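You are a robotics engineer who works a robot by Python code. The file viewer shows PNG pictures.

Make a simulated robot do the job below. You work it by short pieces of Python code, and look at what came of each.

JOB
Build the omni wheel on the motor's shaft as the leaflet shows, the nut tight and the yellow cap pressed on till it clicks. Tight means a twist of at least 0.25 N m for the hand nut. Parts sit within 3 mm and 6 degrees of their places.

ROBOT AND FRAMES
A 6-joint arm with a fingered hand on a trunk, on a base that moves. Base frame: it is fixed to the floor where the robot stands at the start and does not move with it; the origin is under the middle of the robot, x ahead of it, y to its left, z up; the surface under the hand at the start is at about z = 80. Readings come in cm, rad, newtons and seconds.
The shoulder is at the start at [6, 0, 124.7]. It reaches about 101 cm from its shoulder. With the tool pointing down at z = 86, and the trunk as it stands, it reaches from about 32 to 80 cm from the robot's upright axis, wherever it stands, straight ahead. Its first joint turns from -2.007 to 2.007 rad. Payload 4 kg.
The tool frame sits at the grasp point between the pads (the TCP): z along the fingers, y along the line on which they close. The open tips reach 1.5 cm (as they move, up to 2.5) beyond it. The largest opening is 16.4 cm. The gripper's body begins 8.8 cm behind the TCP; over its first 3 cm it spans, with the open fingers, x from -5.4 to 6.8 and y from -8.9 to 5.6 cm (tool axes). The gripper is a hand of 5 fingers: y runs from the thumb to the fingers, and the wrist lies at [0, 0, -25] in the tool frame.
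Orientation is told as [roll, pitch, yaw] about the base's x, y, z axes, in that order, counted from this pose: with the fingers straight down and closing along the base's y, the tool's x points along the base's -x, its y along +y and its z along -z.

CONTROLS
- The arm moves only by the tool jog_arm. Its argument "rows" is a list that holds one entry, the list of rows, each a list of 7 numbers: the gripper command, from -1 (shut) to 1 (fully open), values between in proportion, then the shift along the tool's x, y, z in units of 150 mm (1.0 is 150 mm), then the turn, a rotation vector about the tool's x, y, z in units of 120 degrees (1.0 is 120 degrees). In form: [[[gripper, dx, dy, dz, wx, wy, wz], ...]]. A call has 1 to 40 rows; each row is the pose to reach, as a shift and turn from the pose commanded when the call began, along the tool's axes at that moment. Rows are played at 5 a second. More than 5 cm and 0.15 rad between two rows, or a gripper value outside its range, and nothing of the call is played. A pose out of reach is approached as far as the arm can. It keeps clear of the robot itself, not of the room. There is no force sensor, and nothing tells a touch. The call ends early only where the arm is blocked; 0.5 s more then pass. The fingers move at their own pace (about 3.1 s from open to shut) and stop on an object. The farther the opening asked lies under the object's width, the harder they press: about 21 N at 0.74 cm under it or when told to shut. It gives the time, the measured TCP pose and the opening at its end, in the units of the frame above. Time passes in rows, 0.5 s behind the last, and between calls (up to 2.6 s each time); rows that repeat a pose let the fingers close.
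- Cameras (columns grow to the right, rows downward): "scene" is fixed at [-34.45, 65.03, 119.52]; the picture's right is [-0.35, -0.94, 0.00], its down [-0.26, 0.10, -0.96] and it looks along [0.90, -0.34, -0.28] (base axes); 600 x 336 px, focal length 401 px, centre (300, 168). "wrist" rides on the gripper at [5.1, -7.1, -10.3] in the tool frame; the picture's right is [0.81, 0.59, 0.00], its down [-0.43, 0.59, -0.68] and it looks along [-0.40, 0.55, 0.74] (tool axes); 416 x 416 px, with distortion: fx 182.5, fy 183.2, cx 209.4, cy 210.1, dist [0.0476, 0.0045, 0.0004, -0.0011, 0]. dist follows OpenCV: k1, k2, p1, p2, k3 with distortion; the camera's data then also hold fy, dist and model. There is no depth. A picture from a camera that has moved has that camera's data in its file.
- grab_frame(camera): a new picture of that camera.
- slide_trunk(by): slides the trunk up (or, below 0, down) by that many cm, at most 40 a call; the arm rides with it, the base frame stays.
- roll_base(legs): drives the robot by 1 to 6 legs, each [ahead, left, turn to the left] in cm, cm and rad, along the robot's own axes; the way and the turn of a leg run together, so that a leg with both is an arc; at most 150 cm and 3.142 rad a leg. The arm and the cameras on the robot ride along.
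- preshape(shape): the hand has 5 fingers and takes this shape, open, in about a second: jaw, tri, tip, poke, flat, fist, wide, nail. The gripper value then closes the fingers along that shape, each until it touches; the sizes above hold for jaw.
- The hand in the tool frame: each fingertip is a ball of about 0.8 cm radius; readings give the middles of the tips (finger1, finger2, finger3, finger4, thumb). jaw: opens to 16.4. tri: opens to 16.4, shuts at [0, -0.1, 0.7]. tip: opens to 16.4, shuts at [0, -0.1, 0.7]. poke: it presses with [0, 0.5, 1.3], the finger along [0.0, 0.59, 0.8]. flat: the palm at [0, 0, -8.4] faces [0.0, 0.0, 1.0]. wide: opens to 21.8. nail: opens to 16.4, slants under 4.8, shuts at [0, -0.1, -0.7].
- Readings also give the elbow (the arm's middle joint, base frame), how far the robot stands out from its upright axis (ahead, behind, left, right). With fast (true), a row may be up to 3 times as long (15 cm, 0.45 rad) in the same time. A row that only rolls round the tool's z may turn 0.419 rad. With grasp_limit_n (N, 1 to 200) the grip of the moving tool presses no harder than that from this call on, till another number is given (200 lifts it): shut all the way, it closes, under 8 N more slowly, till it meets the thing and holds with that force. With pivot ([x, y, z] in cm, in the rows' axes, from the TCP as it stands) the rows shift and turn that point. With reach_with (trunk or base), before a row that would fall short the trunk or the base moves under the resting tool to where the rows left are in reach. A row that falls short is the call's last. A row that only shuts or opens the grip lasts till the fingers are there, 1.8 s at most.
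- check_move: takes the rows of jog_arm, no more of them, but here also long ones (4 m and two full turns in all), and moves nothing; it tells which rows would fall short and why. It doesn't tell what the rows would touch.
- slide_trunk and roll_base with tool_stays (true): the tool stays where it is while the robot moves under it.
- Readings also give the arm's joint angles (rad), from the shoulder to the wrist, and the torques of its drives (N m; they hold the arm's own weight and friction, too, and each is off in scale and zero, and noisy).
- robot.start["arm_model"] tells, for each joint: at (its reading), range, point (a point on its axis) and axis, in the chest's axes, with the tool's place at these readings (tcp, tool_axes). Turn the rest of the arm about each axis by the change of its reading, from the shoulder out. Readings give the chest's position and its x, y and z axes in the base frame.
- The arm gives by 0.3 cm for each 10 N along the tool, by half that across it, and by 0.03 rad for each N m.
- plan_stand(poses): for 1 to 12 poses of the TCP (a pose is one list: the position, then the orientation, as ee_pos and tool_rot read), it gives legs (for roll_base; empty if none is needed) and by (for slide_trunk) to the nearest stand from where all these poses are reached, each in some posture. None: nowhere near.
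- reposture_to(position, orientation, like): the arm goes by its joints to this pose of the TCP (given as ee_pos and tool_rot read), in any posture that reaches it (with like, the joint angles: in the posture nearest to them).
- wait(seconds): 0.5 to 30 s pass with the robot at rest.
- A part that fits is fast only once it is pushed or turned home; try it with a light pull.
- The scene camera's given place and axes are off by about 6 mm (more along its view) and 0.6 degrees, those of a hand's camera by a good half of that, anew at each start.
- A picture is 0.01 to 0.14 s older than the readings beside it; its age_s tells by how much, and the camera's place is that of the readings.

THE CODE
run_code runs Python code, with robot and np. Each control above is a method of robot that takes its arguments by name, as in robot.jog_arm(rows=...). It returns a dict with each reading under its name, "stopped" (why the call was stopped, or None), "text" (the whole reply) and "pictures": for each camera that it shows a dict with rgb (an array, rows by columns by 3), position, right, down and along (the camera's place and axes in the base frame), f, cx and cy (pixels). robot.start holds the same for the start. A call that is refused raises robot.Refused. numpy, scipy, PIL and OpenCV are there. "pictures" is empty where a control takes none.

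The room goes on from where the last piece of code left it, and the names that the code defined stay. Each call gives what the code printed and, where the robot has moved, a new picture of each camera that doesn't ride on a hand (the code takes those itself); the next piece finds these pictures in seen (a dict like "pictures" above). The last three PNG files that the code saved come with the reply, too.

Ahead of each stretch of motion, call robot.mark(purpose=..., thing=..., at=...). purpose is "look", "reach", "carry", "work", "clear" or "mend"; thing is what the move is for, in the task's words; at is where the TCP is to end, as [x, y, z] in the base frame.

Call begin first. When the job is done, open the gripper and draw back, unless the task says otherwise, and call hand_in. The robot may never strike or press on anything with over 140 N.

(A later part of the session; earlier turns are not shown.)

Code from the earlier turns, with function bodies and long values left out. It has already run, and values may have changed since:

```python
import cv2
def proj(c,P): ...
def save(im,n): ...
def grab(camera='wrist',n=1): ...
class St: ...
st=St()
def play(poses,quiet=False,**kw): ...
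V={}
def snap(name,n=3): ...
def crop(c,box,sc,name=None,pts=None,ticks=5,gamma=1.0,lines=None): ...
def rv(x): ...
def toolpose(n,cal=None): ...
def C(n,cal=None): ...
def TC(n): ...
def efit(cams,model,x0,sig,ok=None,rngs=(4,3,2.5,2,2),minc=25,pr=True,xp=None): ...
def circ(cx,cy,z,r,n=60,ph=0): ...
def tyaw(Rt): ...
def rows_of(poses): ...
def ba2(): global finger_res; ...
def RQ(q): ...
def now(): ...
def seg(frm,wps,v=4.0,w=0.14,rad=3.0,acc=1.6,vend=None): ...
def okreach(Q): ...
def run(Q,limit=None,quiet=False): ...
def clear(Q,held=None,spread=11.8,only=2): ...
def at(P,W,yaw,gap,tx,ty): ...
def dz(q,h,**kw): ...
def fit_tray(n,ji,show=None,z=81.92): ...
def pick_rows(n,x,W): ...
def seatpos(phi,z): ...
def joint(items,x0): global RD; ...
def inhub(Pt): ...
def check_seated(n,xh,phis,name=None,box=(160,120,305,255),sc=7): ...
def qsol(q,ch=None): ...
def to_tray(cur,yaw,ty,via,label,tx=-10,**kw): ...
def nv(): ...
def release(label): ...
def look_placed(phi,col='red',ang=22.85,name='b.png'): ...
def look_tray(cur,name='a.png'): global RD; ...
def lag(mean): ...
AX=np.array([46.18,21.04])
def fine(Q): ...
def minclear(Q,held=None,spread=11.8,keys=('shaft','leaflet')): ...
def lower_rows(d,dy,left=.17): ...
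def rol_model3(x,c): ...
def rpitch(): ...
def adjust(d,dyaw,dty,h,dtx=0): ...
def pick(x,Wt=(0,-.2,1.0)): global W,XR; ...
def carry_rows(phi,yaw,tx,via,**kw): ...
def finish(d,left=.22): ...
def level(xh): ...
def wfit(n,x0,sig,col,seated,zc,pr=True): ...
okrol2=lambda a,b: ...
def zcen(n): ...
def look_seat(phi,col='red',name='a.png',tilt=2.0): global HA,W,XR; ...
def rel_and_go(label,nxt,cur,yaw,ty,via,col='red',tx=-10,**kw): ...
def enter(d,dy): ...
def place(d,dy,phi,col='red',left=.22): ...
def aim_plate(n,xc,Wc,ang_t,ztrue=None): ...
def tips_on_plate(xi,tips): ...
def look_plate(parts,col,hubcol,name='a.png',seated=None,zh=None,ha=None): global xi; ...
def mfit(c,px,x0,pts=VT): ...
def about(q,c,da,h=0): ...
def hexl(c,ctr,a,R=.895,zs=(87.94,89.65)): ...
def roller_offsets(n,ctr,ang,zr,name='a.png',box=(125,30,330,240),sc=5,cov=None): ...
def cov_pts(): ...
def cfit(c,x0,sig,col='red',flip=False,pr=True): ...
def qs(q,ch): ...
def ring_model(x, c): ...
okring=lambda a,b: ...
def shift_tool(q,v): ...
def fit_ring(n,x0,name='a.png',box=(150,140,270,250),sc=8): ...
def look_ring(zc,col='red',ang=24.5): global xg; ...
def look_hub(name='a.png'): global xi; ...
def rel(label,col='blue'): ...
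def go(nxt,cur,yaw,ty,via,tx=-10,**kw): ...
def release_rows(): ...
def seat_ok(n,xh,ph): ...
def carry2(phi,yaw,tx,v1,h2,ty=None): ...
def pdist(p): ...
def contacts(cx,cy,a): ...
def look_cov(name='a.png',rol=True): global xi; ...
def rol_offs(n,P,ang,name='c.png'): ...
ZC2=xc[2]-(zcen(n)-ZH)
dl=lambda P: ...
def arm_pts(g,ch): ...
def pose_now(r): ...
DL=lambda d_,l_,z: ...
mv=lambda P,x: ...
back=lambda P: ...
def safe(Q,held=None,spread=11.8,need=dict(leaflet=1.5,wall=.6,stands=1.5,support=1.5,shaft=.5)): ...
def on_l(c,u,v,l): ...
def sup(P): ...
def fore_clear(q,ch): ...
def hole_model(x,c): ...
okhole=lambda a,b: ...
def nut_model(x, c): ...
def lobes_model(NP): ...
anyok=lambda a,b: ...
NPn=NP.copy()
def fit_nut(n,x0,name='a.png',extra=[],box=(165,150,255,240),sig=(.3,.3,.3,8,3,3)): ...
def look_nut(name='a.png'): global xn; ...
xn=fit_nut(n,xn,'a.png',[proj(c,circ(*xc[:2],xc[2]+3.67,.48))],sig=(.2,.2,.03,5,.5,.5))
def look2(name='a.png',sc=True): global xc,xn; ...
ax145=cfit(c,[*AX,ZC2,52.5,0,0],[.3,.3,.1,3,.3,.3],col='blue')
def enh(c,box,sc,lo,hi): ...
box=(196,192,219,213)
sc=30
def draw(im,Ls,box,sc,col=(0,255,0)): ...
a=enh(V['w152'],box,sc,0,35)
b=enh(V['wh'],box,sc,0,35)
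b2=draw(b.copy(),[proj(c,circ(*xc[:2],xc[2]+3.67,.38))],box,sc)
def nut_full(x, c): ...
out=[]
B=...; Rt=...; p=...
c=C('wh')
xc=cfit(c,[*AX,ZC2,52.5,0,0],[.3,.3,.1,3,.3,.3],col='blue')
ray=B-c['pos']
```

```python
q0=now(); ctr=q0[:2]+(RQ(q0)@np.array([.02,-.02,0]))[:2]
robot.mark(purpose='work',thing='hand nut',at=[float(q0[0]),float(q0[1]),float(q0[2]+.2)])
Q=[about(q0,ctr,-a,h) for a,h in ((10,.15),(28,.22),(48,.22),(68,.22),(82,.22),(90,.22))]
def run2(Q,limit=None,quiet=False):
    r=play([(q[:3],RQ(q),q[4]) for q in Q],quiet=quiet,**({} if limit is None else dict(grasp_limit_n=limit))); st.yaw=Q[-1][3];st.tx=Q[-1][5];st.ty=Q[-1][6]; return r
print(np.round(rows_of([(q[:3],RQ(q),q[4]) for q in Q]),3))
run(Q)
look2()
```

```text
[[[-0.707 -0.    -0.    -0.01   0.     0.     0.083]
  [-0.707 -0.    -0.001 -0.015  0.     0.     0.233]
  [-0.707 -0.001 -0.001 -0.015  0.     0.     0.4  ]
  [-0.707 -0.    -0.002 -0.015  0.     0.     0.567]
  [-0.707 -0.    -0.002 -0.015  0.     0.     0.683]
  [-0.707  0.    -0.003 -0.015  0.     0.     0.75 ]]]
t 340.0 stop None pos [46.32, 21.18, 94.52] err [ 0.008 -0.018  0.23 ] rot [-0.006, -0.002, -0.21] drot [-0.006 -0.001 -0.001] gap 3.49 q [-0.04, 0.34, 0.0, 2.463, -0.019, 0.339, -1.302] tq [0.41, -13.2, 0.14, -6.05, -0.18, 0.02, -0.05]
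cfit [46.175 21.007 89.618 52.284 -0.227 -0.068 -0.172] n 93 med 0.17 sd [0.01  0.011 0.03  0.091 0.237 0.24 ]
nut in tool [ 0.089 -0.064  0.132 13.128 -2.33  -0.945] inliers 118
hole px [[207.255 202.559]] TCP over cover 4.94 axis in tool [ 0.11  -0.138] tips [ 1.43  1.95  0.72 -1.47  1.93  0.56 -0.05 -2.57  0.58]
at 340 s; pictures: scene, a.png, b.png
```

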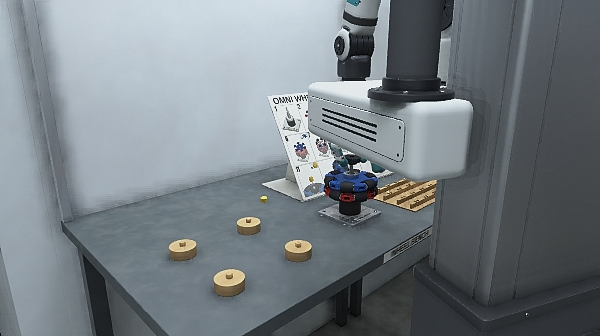

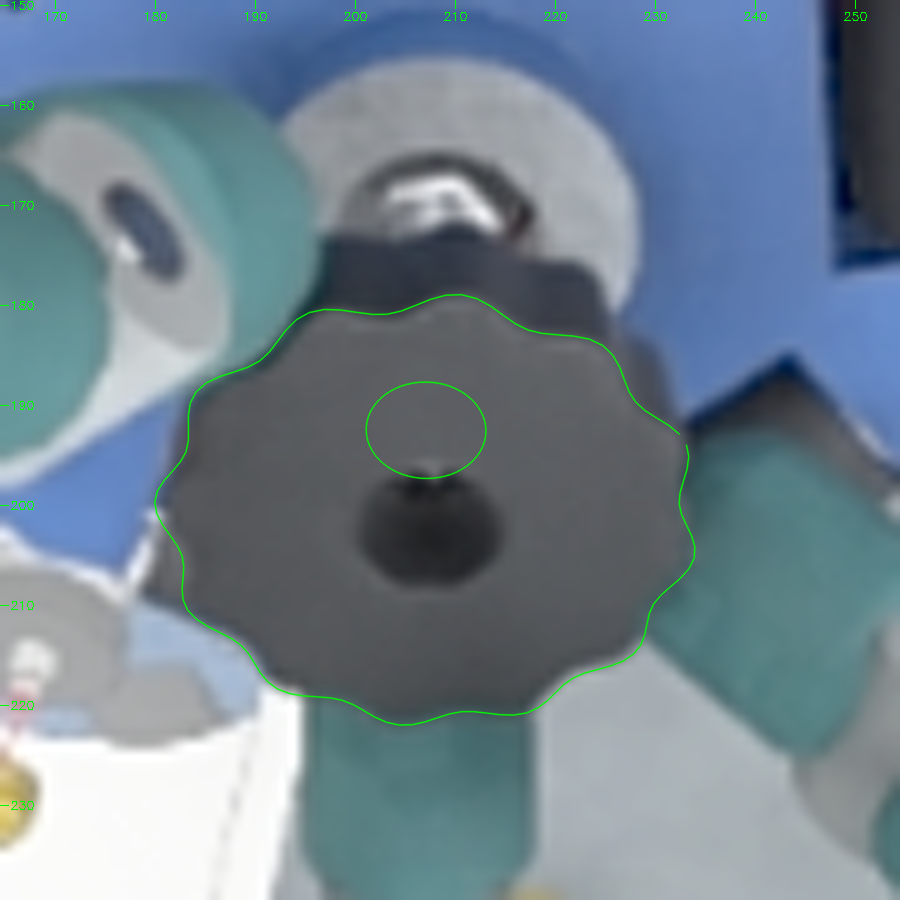

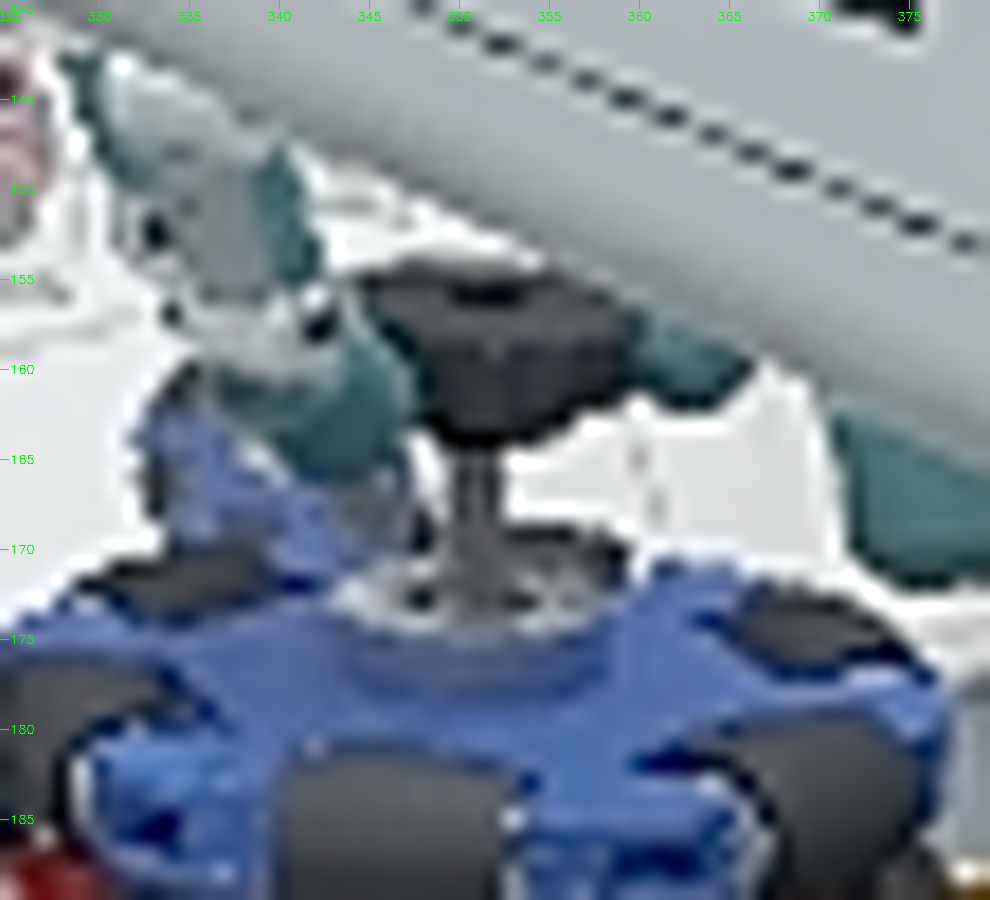

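```python
q0=now(); ctr=q0[:2]+(RQ(q0)@np.array([.06,-.08,0]))[:2]
robot.mark(purpose='work',thing='hand nut',at=[float(q0[0]),float(q0[1]),float(q0[2]-.55)])
Q=[about(q0,ctr,-a,h) for a,h in ((8,-.15),(20,-.37),(30,-.55))]
run(Q)
look2()
```

```text
Traceback (most recent call last):
  File "code191", line 4, in <module>
    run(Q)
    ~~~^^^
  File "code43", line 28, in run
    r=play([(q[:3],RQ(q),q[4]) for q in Q],quiet=quiet,**({} if limit is None else dict(grasp_limit_n=limit))); st.yaw=Q[-1][3];st.tx=Q[-1][5];st.ty=Q[-1][6]; return r
  File "code5", line 18, in play
    r=robot.jog_arm(rows=rows_of(poses),**kw)
Refused: row 2 steps farther than a row can; nothing moved
at 340 s; pictures: scene
```

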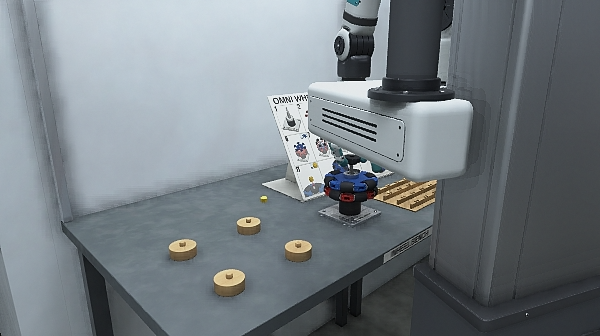

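```python
Q=[about(q0,ctr,-a,h) for a,h in ((8,-.15),(16,-.37),(24,-.55))]
run(Q)
look2()
```

```text
t 341.0 stop None pos [46.17, 21.06, 93.93] err [-0.162 -0.102  0.19 ] rot [-0.005, 0.001, -0.633] drot [-0.003  0.004 -0.005] gap 3.39 q [-0.037, 0.36, 0.0, 2.459, -0.009, 0.325, -0.894] tq [0.6, -12.64, 0.05, -5.42, -0.15, 0.01, -0.06]
cfit [46.079 21.13  89.582 52.583 -0.245 -0.185 -0.283] n 79 med 0.11 sd [0.012 0.008 0.028 0.103 0.26  0.283]
nut in tool [ 0.05  -0.01   0.216 13.662 -2.812 -0.753] inliers 125
hole px [[207.26  202.509]] TCP over cover 4.31 axis in tool [ 0.114 -0.182] tips [ 1.43  1.95  0.72 -1.47  1.93  0.56  0.03 -2.59  0.69]
at 341 s; pictures: scene, a.png, b.png
```

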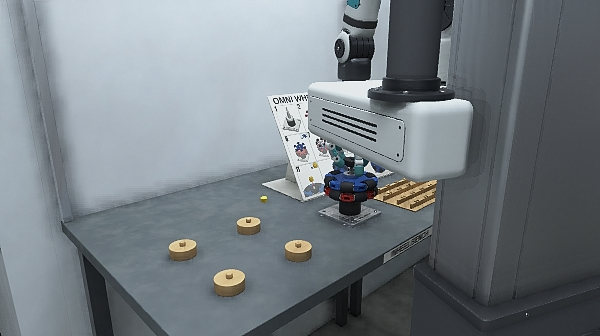

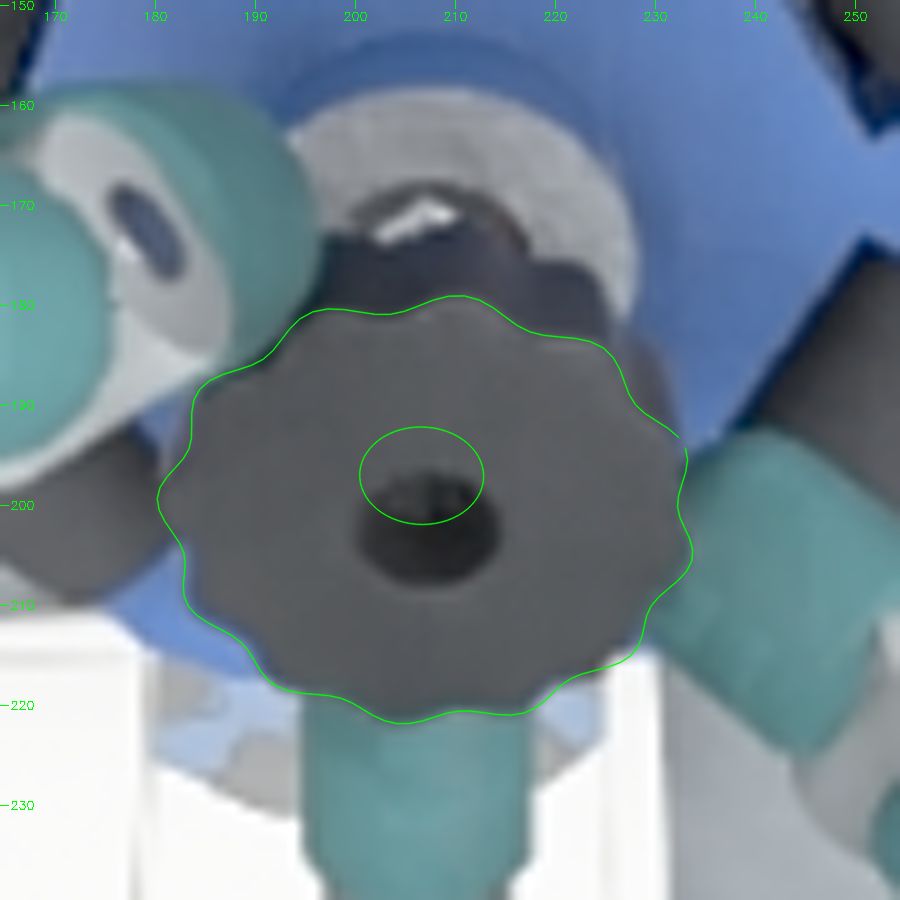

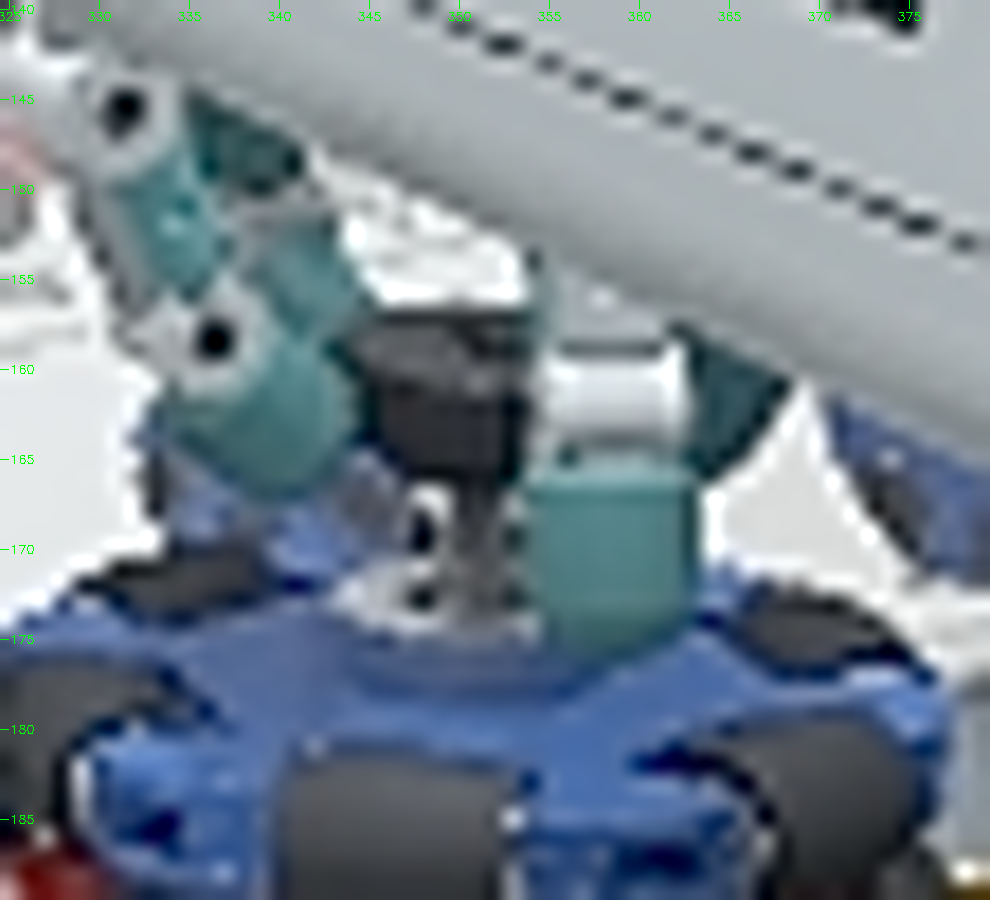

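```python
q0=now(); ctr=q0[:2]+(RQ(q0)@np.array([.07,-.09,0]))[:2]; print(q0,ctr)
robot.mark(purpose='carry',thing='hand nut',at=[float(ctr[0]),float(ctr[1]),float(q0[2]-1.1)])
A=np.array([6,20,38,57,76,94,107,114.]); Hh=-np.linspace(0,1.1,9)[1:]
Q=[about(q0,ctr,a,h) for a,h in zip(A,Hh)]
run(Q)
look2()
```

```text
[ 46.332  21.162  93.74  -36.      2.4     0.      0.   ] [46.223 21.131]
t 342.9 stop None pos [45.98, 21.2, 92.83] err [-0.169 -0.018  0.19 ] rot [0.002, 0.006, 1.36] drot [-0.005  0.003 -0.001] gap 3.3 q [-0.04, 0.393, 0.0, 2.459, -0.014, 0.293, -2.878] tq [1.54, -12.99, 0.14, -5.44, -0.28, -0.07, -0.04]
cfit [46.111 21.014 89.751 52.552  0.38  -0.09  -0.348] n 67 med 0.17 sd [0.014 0.011 0.036 0.136 0.401 0.232]
nut in tool [-0.227  0.26   0.524 15.504 -2.566 -1.591] inliers 121
hole px [[206.521 203.667]] TCP over cover 3.26 axis in tool [ 0.064 -0.155] tips [ 1.43  2.07  0.68 -1.51  1.97  0.68  0.09 -2.47  0.59]
at 343 s; pictures: scene, a.png, b.png
```

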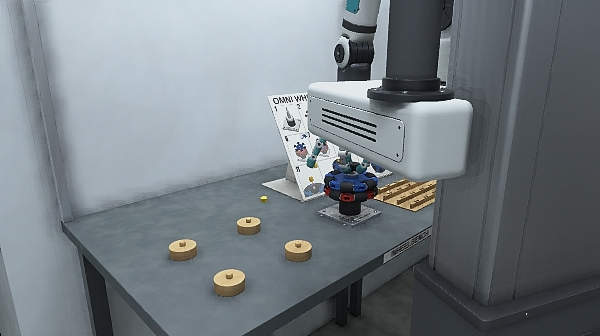

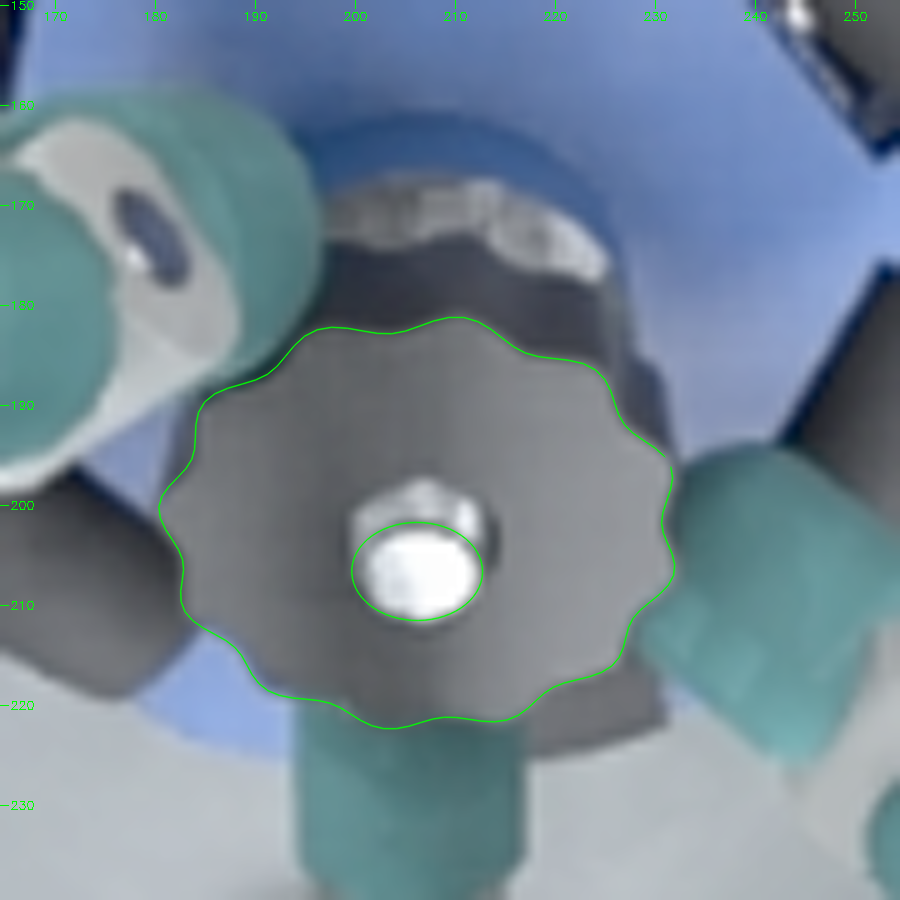

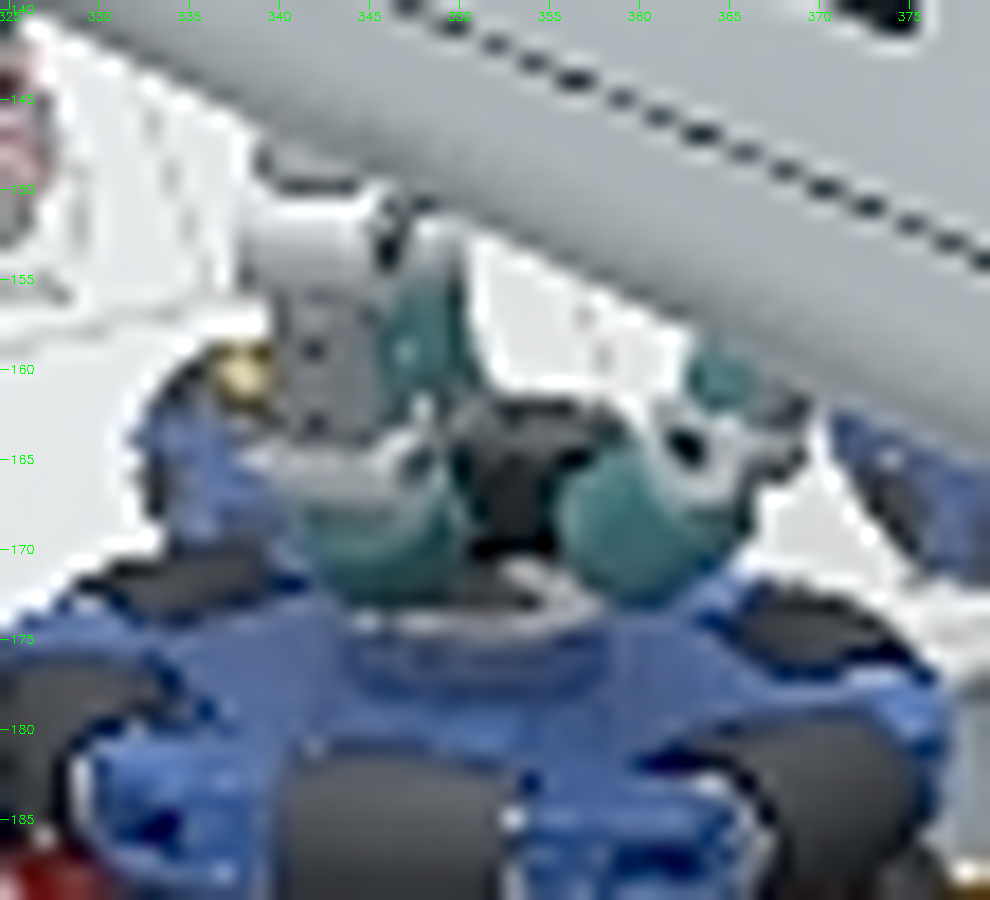

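```python
q0=now(); q1=q0.copy(); q1[1]-=.08; q1[0]+=.04
robot.mark(purpose='carry',thing='hand nut',at=[float(q1[0]),float(q1[1]),float(q0[2]-.75)])
Q=[dz(q1,-.25),dz(q1,-.55),dz(q1,-.75)]
run(Q)
look2()
```

```text
t 343.7 stop None pos [46.03, 21.06, 92.37] err [-0.159 -0.078  0.48 ] rot [0.001, 0.004, 1.36] drot [-0.004  0.002 -0.001] gap 3.41 q [-0.037, 0.408, 0.0, 2.456, -0.01, 0.278, -2.883] tq [1.87, -10.51, 0.19, -3.94, -0.43, -0.3, -0.02]
cfit [46.309 21.033 89.677 52.415  0.302  0.087 -0.379] n 70 med 0.17 sd [0.013 0.012 0.029 0.105 0.257 0.221]
nut in tool [-0.219  0.087  0.16  16.526 -7.545 -2.344] inliers 76
hole px [[205.215 205.338]] TCP over cover 2.84 axis in tool [-0.02  -0.137] tips [ 1.32  2.05  0.68 -1.61  1.94  0.75  0.09 -2.47  0.59]
at 344 s; pictures: scene, a.png, b.png
```

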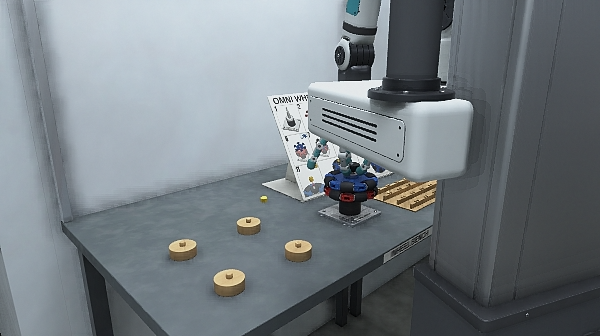

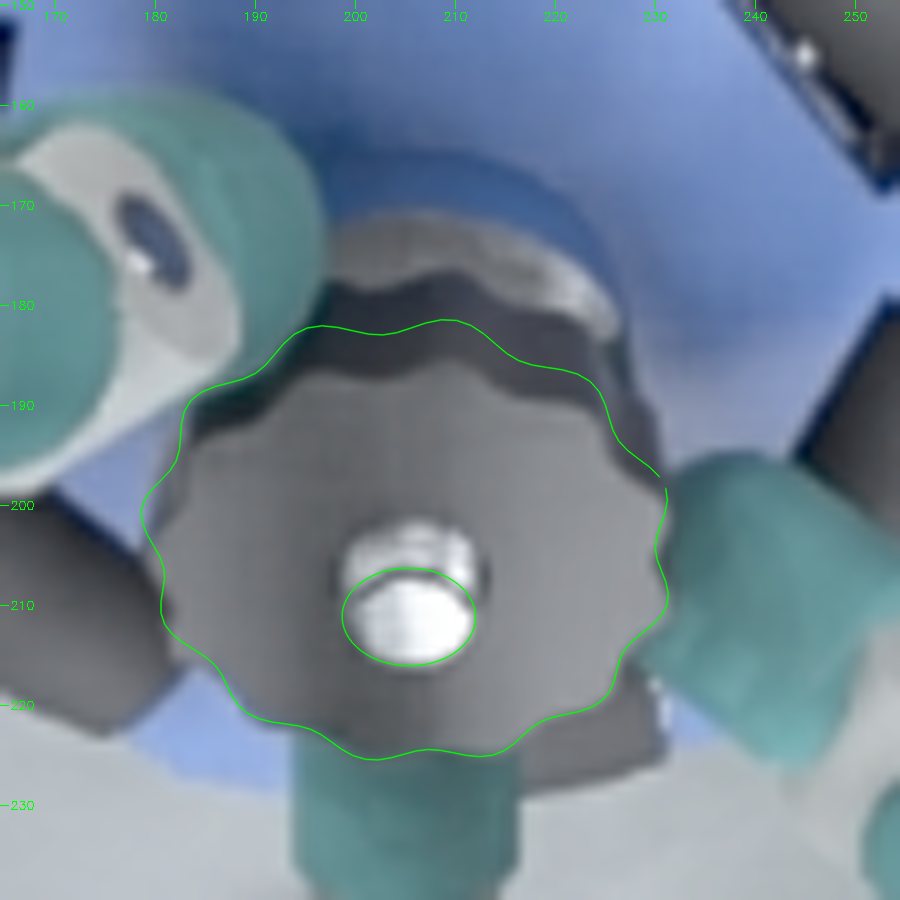

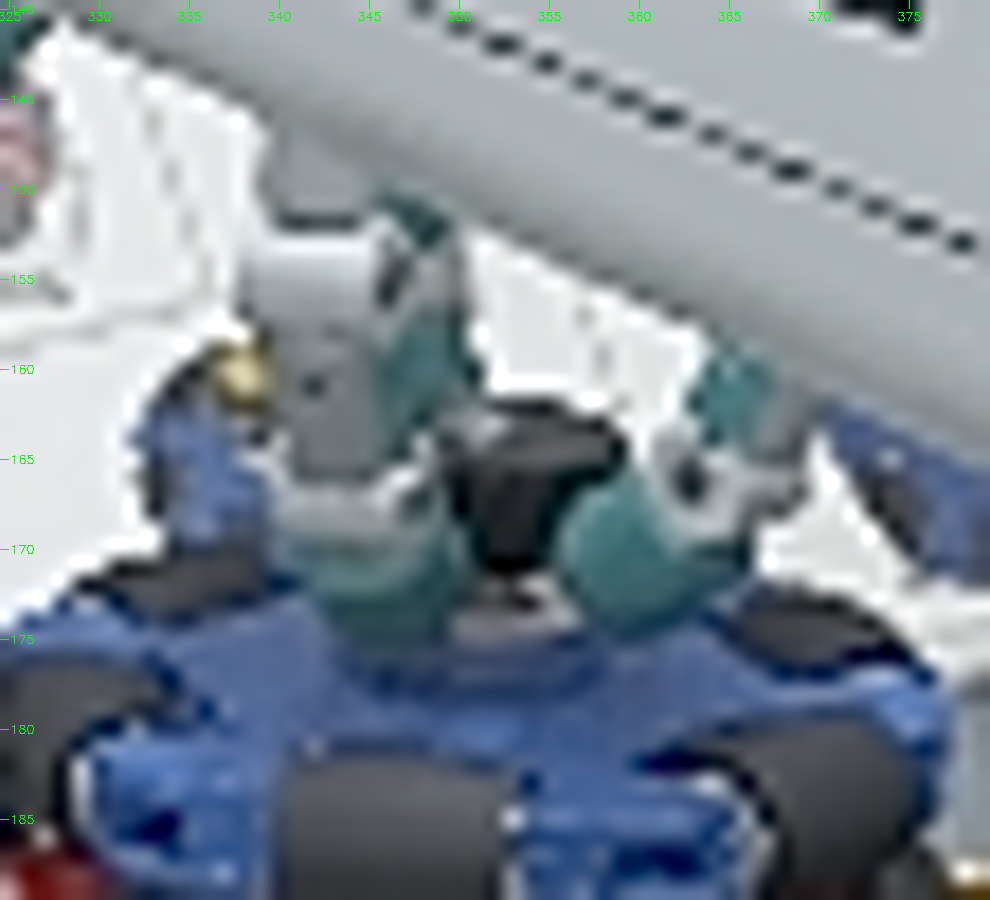

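```python
AC=np.array([46.23,21.27]); WG=np.array([.06,-.07,0])
def onax(yaw,z,gap):
    q=np.r_[0,0,z,yaw,gap,0,0]; q[:2]=AC-(RQ(q)@WG)[:2]; return q
def ramp(tot,vmax=22.,acc=8.):
    n=1
    while True:
        k=np.arange(n); s=np.minimum(np.minimum((k+.8)*acc,(n-k-.2)*acc),vmax)
        if s.sum()>=abs(tot): return np.cumsum(s)*tot/s.sum()
        n+=1
def stroke(da,z1,gap=None,vmax=22.):
    q0=now(); A=ramp(da,vmax); g=q0[4] if gap is None else gap; d0=q0[:2]-onax(q0[3],0,0)[:2]; Q=[]
    for i,a in enumerate(A):
        q=onax(q0[3]+a,q0[2]+(z1-q0[2])*a/da,g); q[:2]+=d0*max(0,1-(i+1)/3); Q.append(q)
    return Q
def nutlook(name='a.png'):
    global xn,xc
    n=nv(); snap(n,5); c=C(n); tc=TC(n)
    xc=cfit(c,[*AX,ZC2,xc[3],0,0],[.3,.3,.1,3,.3,.3],col='blue',pr=False); p,Rt=toolpose(n)
    axt=Rt.T@(np.r_[xc[:2],p[2]]-p); best=None
    mod=lambda x,c_:[a[:120] for a in lobes_model(NPn)([x[0],x[1],x[2],x[3],0,0],c_)]
    for z0 in (-.6,-.3,0,.3,.6):
        for a0 in (0,10,20):
            x_=efit([tc],mod,[*axt[:2],z0,a0],[.03,.03,.3,8],anyok,minc=5,rngs=(2.5,2,1.6),pr=False); m_,nn_,g_=efit.M[0]
            e=np.sum(np.abs(np.sum((proj(tc,mod(x_,tc)[0])-m_)*nn_,1))[g_]<.5)
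            if best is None or e>best[0]: best=(e,x_)
    x_=best[1]; P=p+Rt@x_[:3]
    ray=P-c['pos']; # height where the ray to the nut centre passes the axis
    s=((xc[:2]-c['pos'][:2])@ray[:2])/(ray[:2]@ray[:2]); hz=c['pos'][2]+s*ray[2]-xc[2]
    print('nut',x_,'inl',best[0],'top over cover %.2f'%hz,'TCP over cover %.2f'%(p[2]-xc[2]),'axis in tool',axt[:2],'wheel %.1f'%xc[3],'nut lobe angle in base %.1f'%((tyaw(Rt)-x_[3])%30),'tips',np.array(st.r['fingertips'])[[1,2,4]].ravel())
    a=crop(tc,(165,155,255,245),9,None,ticks=10,gamma=.6,lines=[proj(tc,mod(x_,tc)[0])])
    V['s']=grab('scene',4); b=crop(V['s'],(328,145,373,190),18,None,gamma=.7)
    save(np.hstack([a,b]),name); return hz
nutlook('b.png')
robot.mark(purpose='work',thing='hand nut',at=[46.23,21.27,91.85])
Q=stroke(-170,91.85); run(Q)
nutlook()
```

```text
nut [-0.325  0.264  0.124 15.336] inl 110 top over cover 3.27 TCP over cover 2.84 axis in tool [-0.02  -0.137] wheel 52.4 nut lobe angle in base 2.6 tips [ 1.32  2.05  0.68 -1.61  1.94  0.75  0.09 -2.47  0.59]
t 346.1 stop None pos [46.21, 20.98, 92.28] err [-0.088 -0.228  0.43 ] rot [-0.002, -0.002, -1.603] drot [-0.002  0.002  0.003] gap 3.44 q [-0.033, 0.415, 0.0, 2.45, -0.002, 0.279, 0.066] tq [-0.5, -10.82, 0.02, -5.28, 0.09, -0.4, 0.03]
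nut [-0.156  0.071 -0.036 12.775] inl 105 top over cover 3.14 TCP over cover 2.70 axis in tool [ 0.061 -0.222] wheel 52.5 nut lobe angle in base 15.6 tips [ 1.49  1.85  0.56 -1.41  1.97  0.6  -0.01 -2.57  0.56]
at 346 s; pictures: scene, b.png, a.png
```

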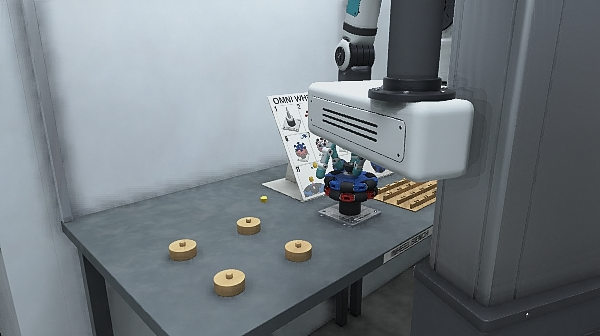

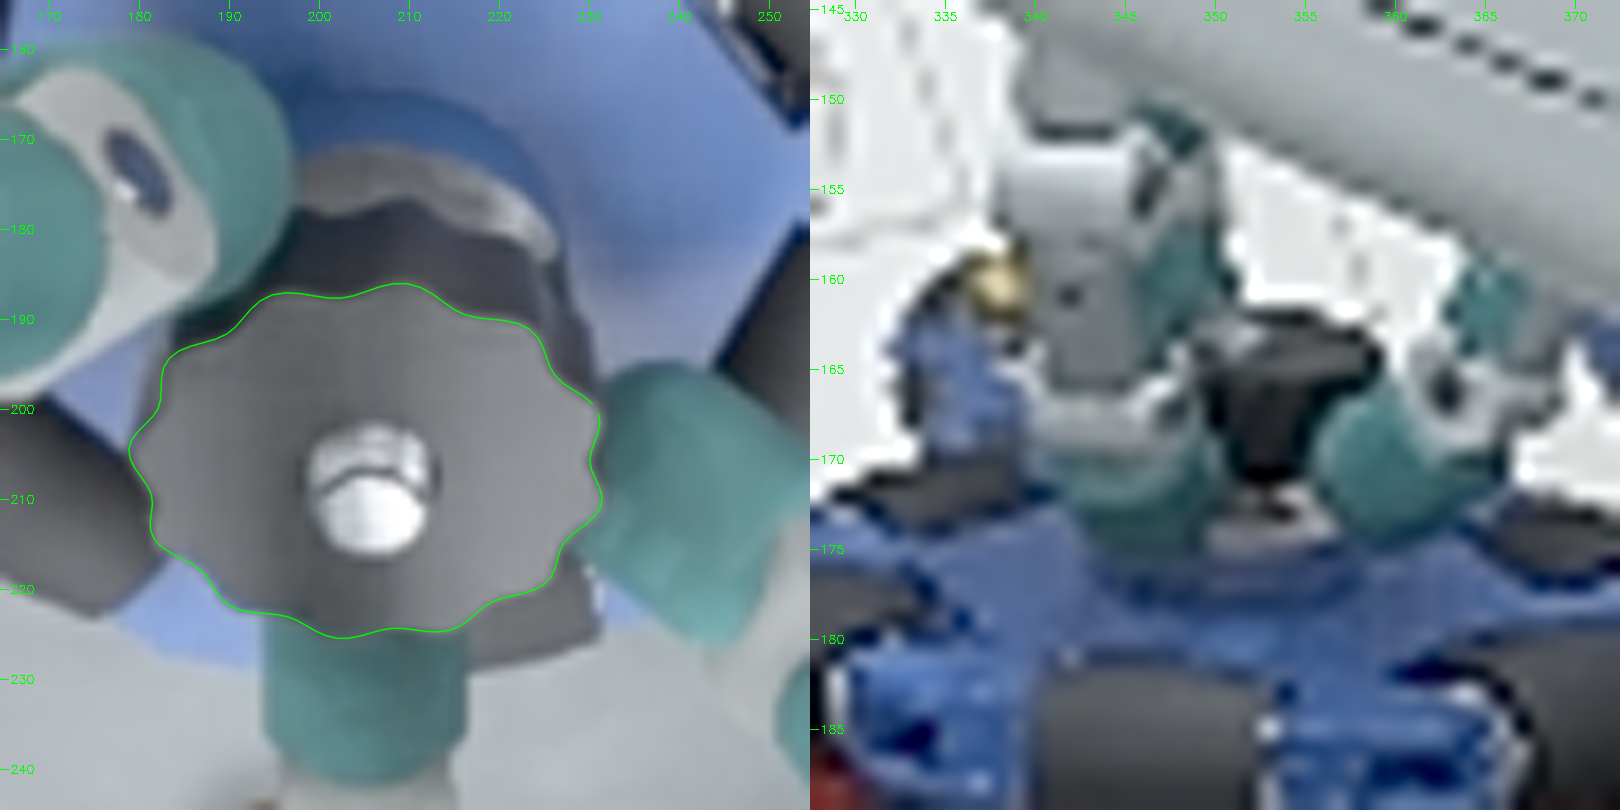

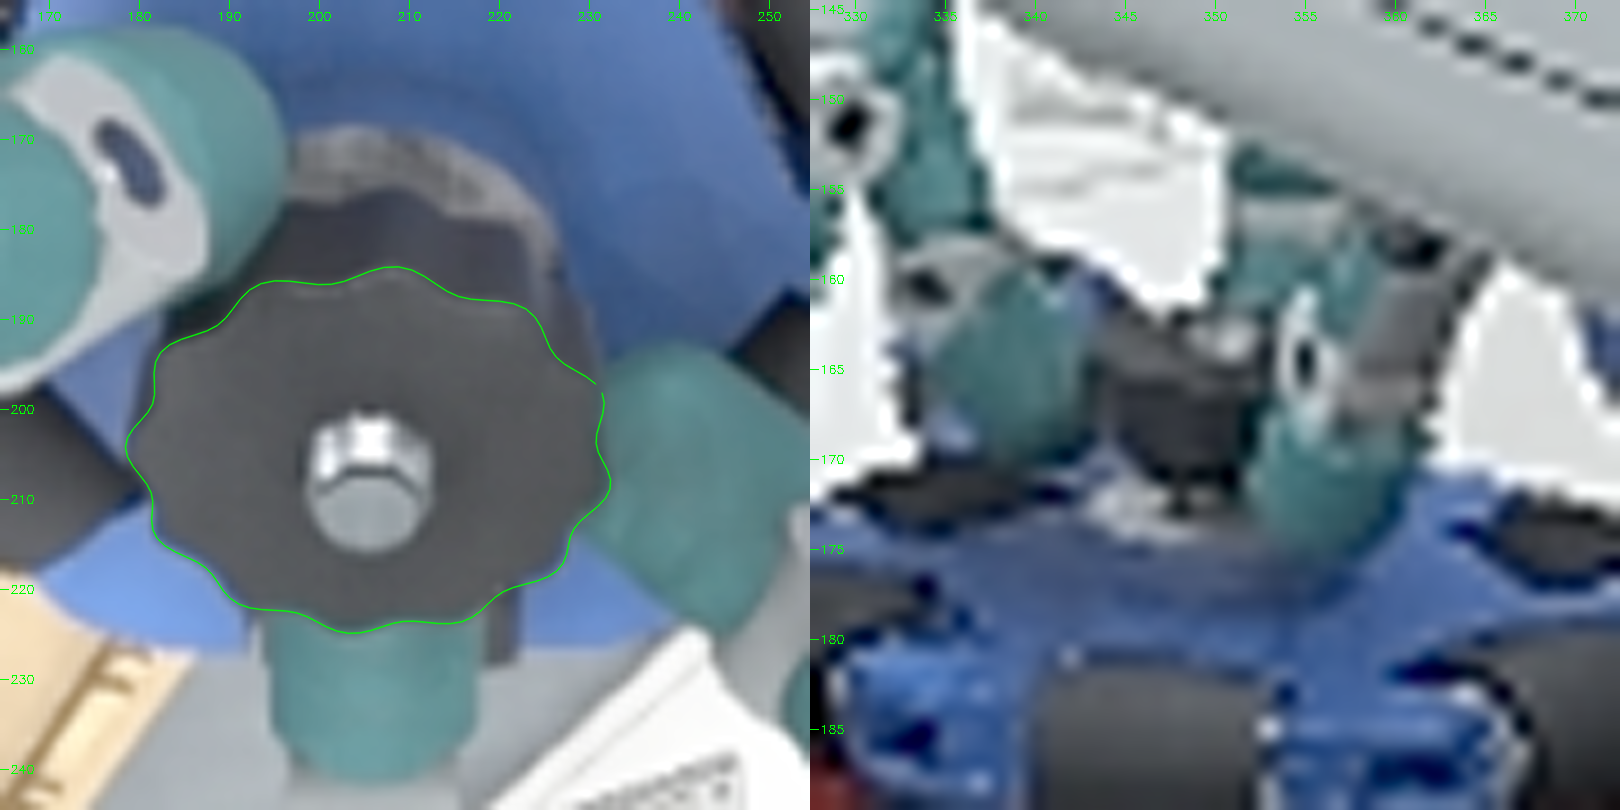

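```python
AC=np.array([46.21,21.23])
robot.mark(purpose='work',thing='hand nut',at=[46.21,21.23,91.85])
Q=stroke(-160,91.85); run(Q)
nutlook()
```

```text
t 348.4 stop None pos [46.06, 21.02, 92.32] err [-0.065 -0.245  0.47 ] rot [0.006, 0.005, 1.891] drot [-0.007  0.004  0.006] gap 3.39 q [-0.04, 0.415, 0.0, 2.454, -0.017, 0.278, 2.878] tq [0.38, -11.44, 0.21, -5.9, -0.26, -0.7, 0.02]
nut [-0.256  0.265  0.066 13.114] inl 107 top over cover 3.17 TCP over cover 2.67 axis in tool [ 0.056 -0.144] wheel 52.6 nut lobe angle in base 5.3 tips [ 1.42  2.    0.66 -1.48  1.94  0.72  0.01 -2.45  0.56]
at 348 s; pictures: scene, a.png
```

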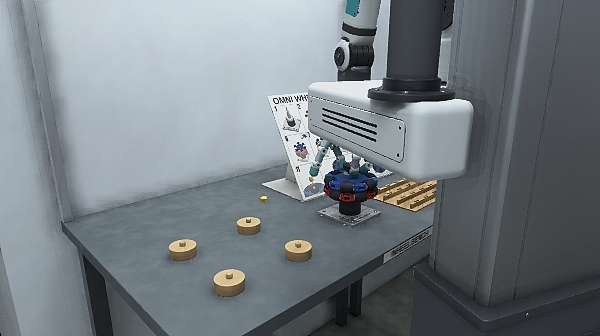

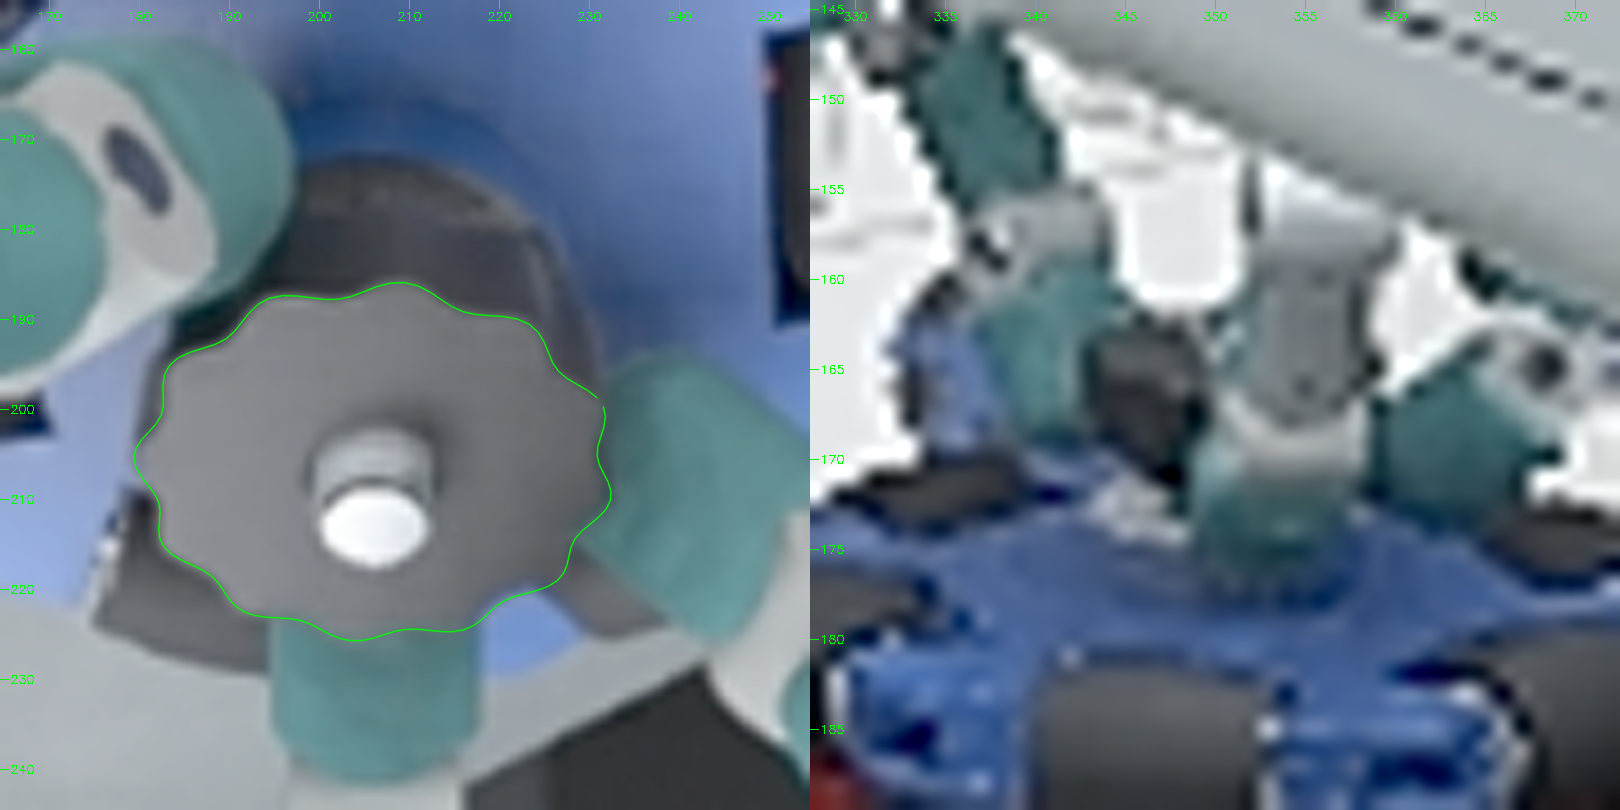

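```python
def circ_model(x,c):
    a=np.radians(np.arange(0,360,10.)); U=np.c_[np.cos(a),np.sin(a),0*a]; T=np.c_[-np.sin(a),np.cos(a),0*a]
    return U*x[3]+x[:3],U,T
def protr(n,show=False):
    c=C(n); tc=TC(n); xc_=cfit(c,[*AX,ZC2,52.5,0,0],[.3,.3,.1,3,.3,.3],col='blue',pr=False); p,Rt=toolpose(n)
    tip=Rt.T@(np.r_[xc_[:2],xc_[2]+3.67]-p); best=None
    for d in (-.1,0,.1):
        xt=efit([tc],circ_model,[tip[0]-.59*d,tip[1]+.81*d,tip[2],.39],[.1,.1,.001,.02],anyok,minc=8,rngs=(2,1.6,1.3),pr=False); m_,nn_,g_=efit.M[0]
        e=np.sum(np.abs(np.sum((proj(tc,circ_model(xt,tc)[0])-m_)*nn_,1))[g_]<.4)
        if best is None or e>best[0]: best=(e,xt)
    xt=best[1]; best=None
    mod=lambda x,c_:[a[:120] for a in lobes_model(NPn)([x[0],x[1],x[2],x[3],0,0],c_)]
    for z0 in np.arange(.3,1.9,.25):
        for a0 in (0,10,20):
            x_=efit([tc],mod,[*xt[:2],xt[2]+z0,a0],[.03,.03,.3,8],anyok,minc=5,rngs=(2.5,2,1.6),pr=False); m_,nn_,g_=efit.M[0]
            e=np.sum(np.abs(np.sum((proj(tc,mod(x_,tc)[0])-m_)*nn_,1))[g_]<.5)
            if best is None or e>best[0]: best=(e,x_)
    x_=best[1]; ray=x_[:3]-tc['pos']; s=((xt[:2]-tc['pos'][:2])@ray[:2])/(ray[:2]@ray[:2]); h=tc['pos'][2]+s*ray[2]-xt[2]
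    print(n,'protrusion %.3f'%h,'tip in tool',xt,'pred',tip,'lobe in tool %.1f'%(x_[3]%30),'in base %.1f'%((tyaw(Rt)-x_[3])%30),'wheel %.1f'%xc_[3],'inl',best[0])
    protr.xt=xt; protr.xn=x_
    return h,crop(tc,(170,160,245,240),6,None,ticks=10,gamma=.6,lines=[proj(tc,mod(x_,tc)[0]),proj(tc,circ_model(xt,tc)[0])])
ks=[k for k in V if k[0]=='w' and k!='wh'][-5:]
save(np.hstack([protr(k)[1] for k in ks if k!=ks[1]]),'a.png')
```

```text
w156 protrusion 0.422 tip in tool [ 0.062 -0.098 -0.4    0.403] pred [ 0.065 -0.15  -0.4  ] lobe in tool 17.6 in base 0.4 wheel 52.5 inl 92
w158 protrusion 0.456 tip in tool [-0.015 -0.069 -0.835  0.39 ] pred [-0.012 -0.134 -0.835] lobe in tool 15.4 in base 2.6 wheel 52.5 inl 110
w159 protrusion 0.553 tip in tool [ 0.039 -0.211 -0.973  0.392] pred [ 0.062 -0.223 -0.973] lobe in tool 12.8 in base 15.5 wheel 52.5 inl 104
w160 protrusion 0.590 tip in tool [ 0.014 -0.087 -1.005  0.401] pred [ 0.061 -0.14  -1.005] lobe in tool 13.7 in base 4.7 wheel 52.6 inl 107
at 348 s; pictures: a.png
```

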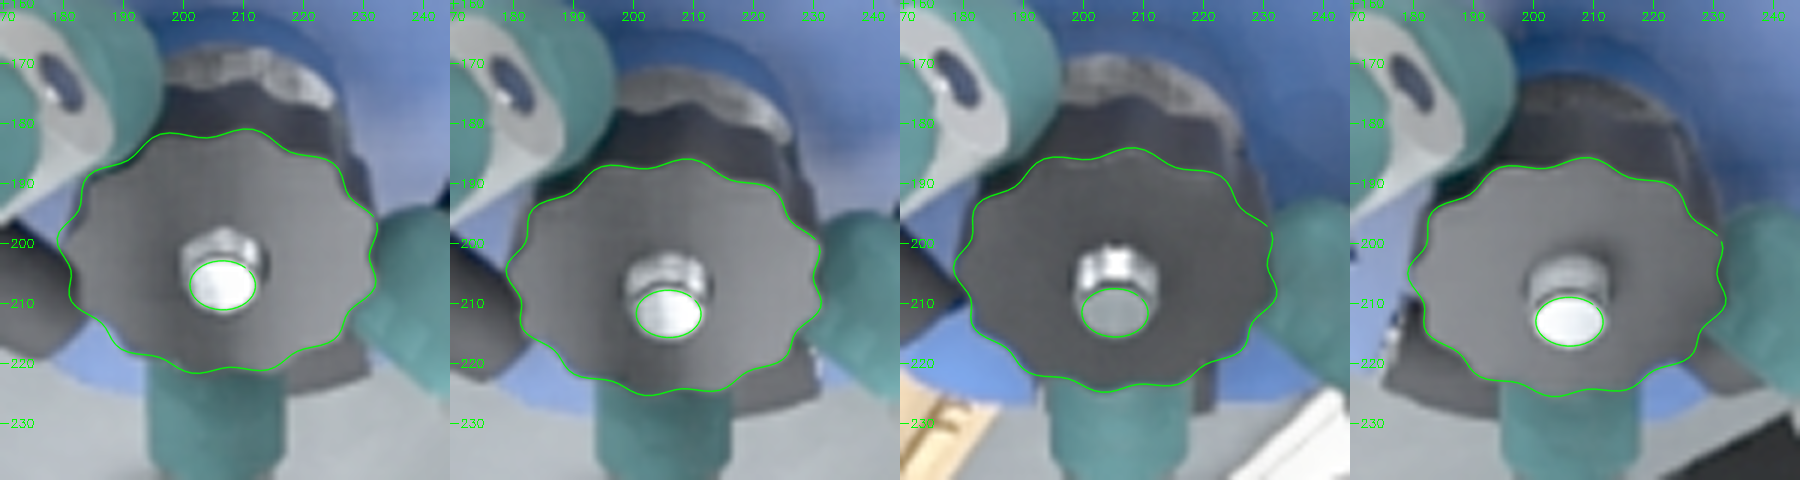

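```python
def cycle(zg,zend,da=330,limit=None,gap=2.4,back=330,vmax=23.):
    q0=now(); y0=q0[3]; Q=[dz(q0,0,gap=5.2)]
    A=ramp(back,23.5,9); 
    for i,a in enumerate(A):
        f=min(1,a/(.8*back)); q=onax(y0+a,q0[2]+(zg-q0[2])*f,5.2 if i<len(A)-2 else (4.9 if i==len(A)-2 else 4.6)); Q.append(q)
    qg=onax(y0+back,zg,gap); Q+= [qg,qg]
    for a in ramp(-da,vmax,9):
        Q.append(onax(y0+back+a,zg+(zend-zg)*a/-da,gap))
    return Q
Q=cycle(92.55,92.25); print(len(Q))
robot.mark(purpose='work',thing='hand nut',at=[46.21,21.23,92.25])
run(Q)
def chk():
    n=nv(); snap(n,5); h,im=protr(n); V['s']=grab('scene',4); b=crop(V['s'],(326,145,376,185),12,None,gamma=.7); save(np.hstack([im,b]),'a.png'); print('tips',np.array(st.r['fingertips'])[[1,2,4]].ravel()); return h
chk()
```

```text
37
t 358.3 stop None pos [46.1, 21.09, 92.47] err [-0.025 -0.175  0.22 ] rot [0.004, 0.007, 1.88] drot [-0.008  0.002 -0.005] gap 3.46 q [-0.042, 0.403, 0.0, 2.457, -0.021, 0.281, 2.896] tq [0.48, -12.93, 0.25, -6.35, -0.21, -0.72, 0.04]
w161 protrusion 0.717 tip in tool [ 0.031 -0.074 -0.722  0.404] pred [ 0.099 -0.126 -0.722] lobe in tool 11.5 in base 6.3 wheel 52.6 inl 107
tips [ 1.54  2.    0.74 -1.42  2.01  0.58  0.01 -2.45  0.56]
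at 358 s; pictures: scene, a.png
```

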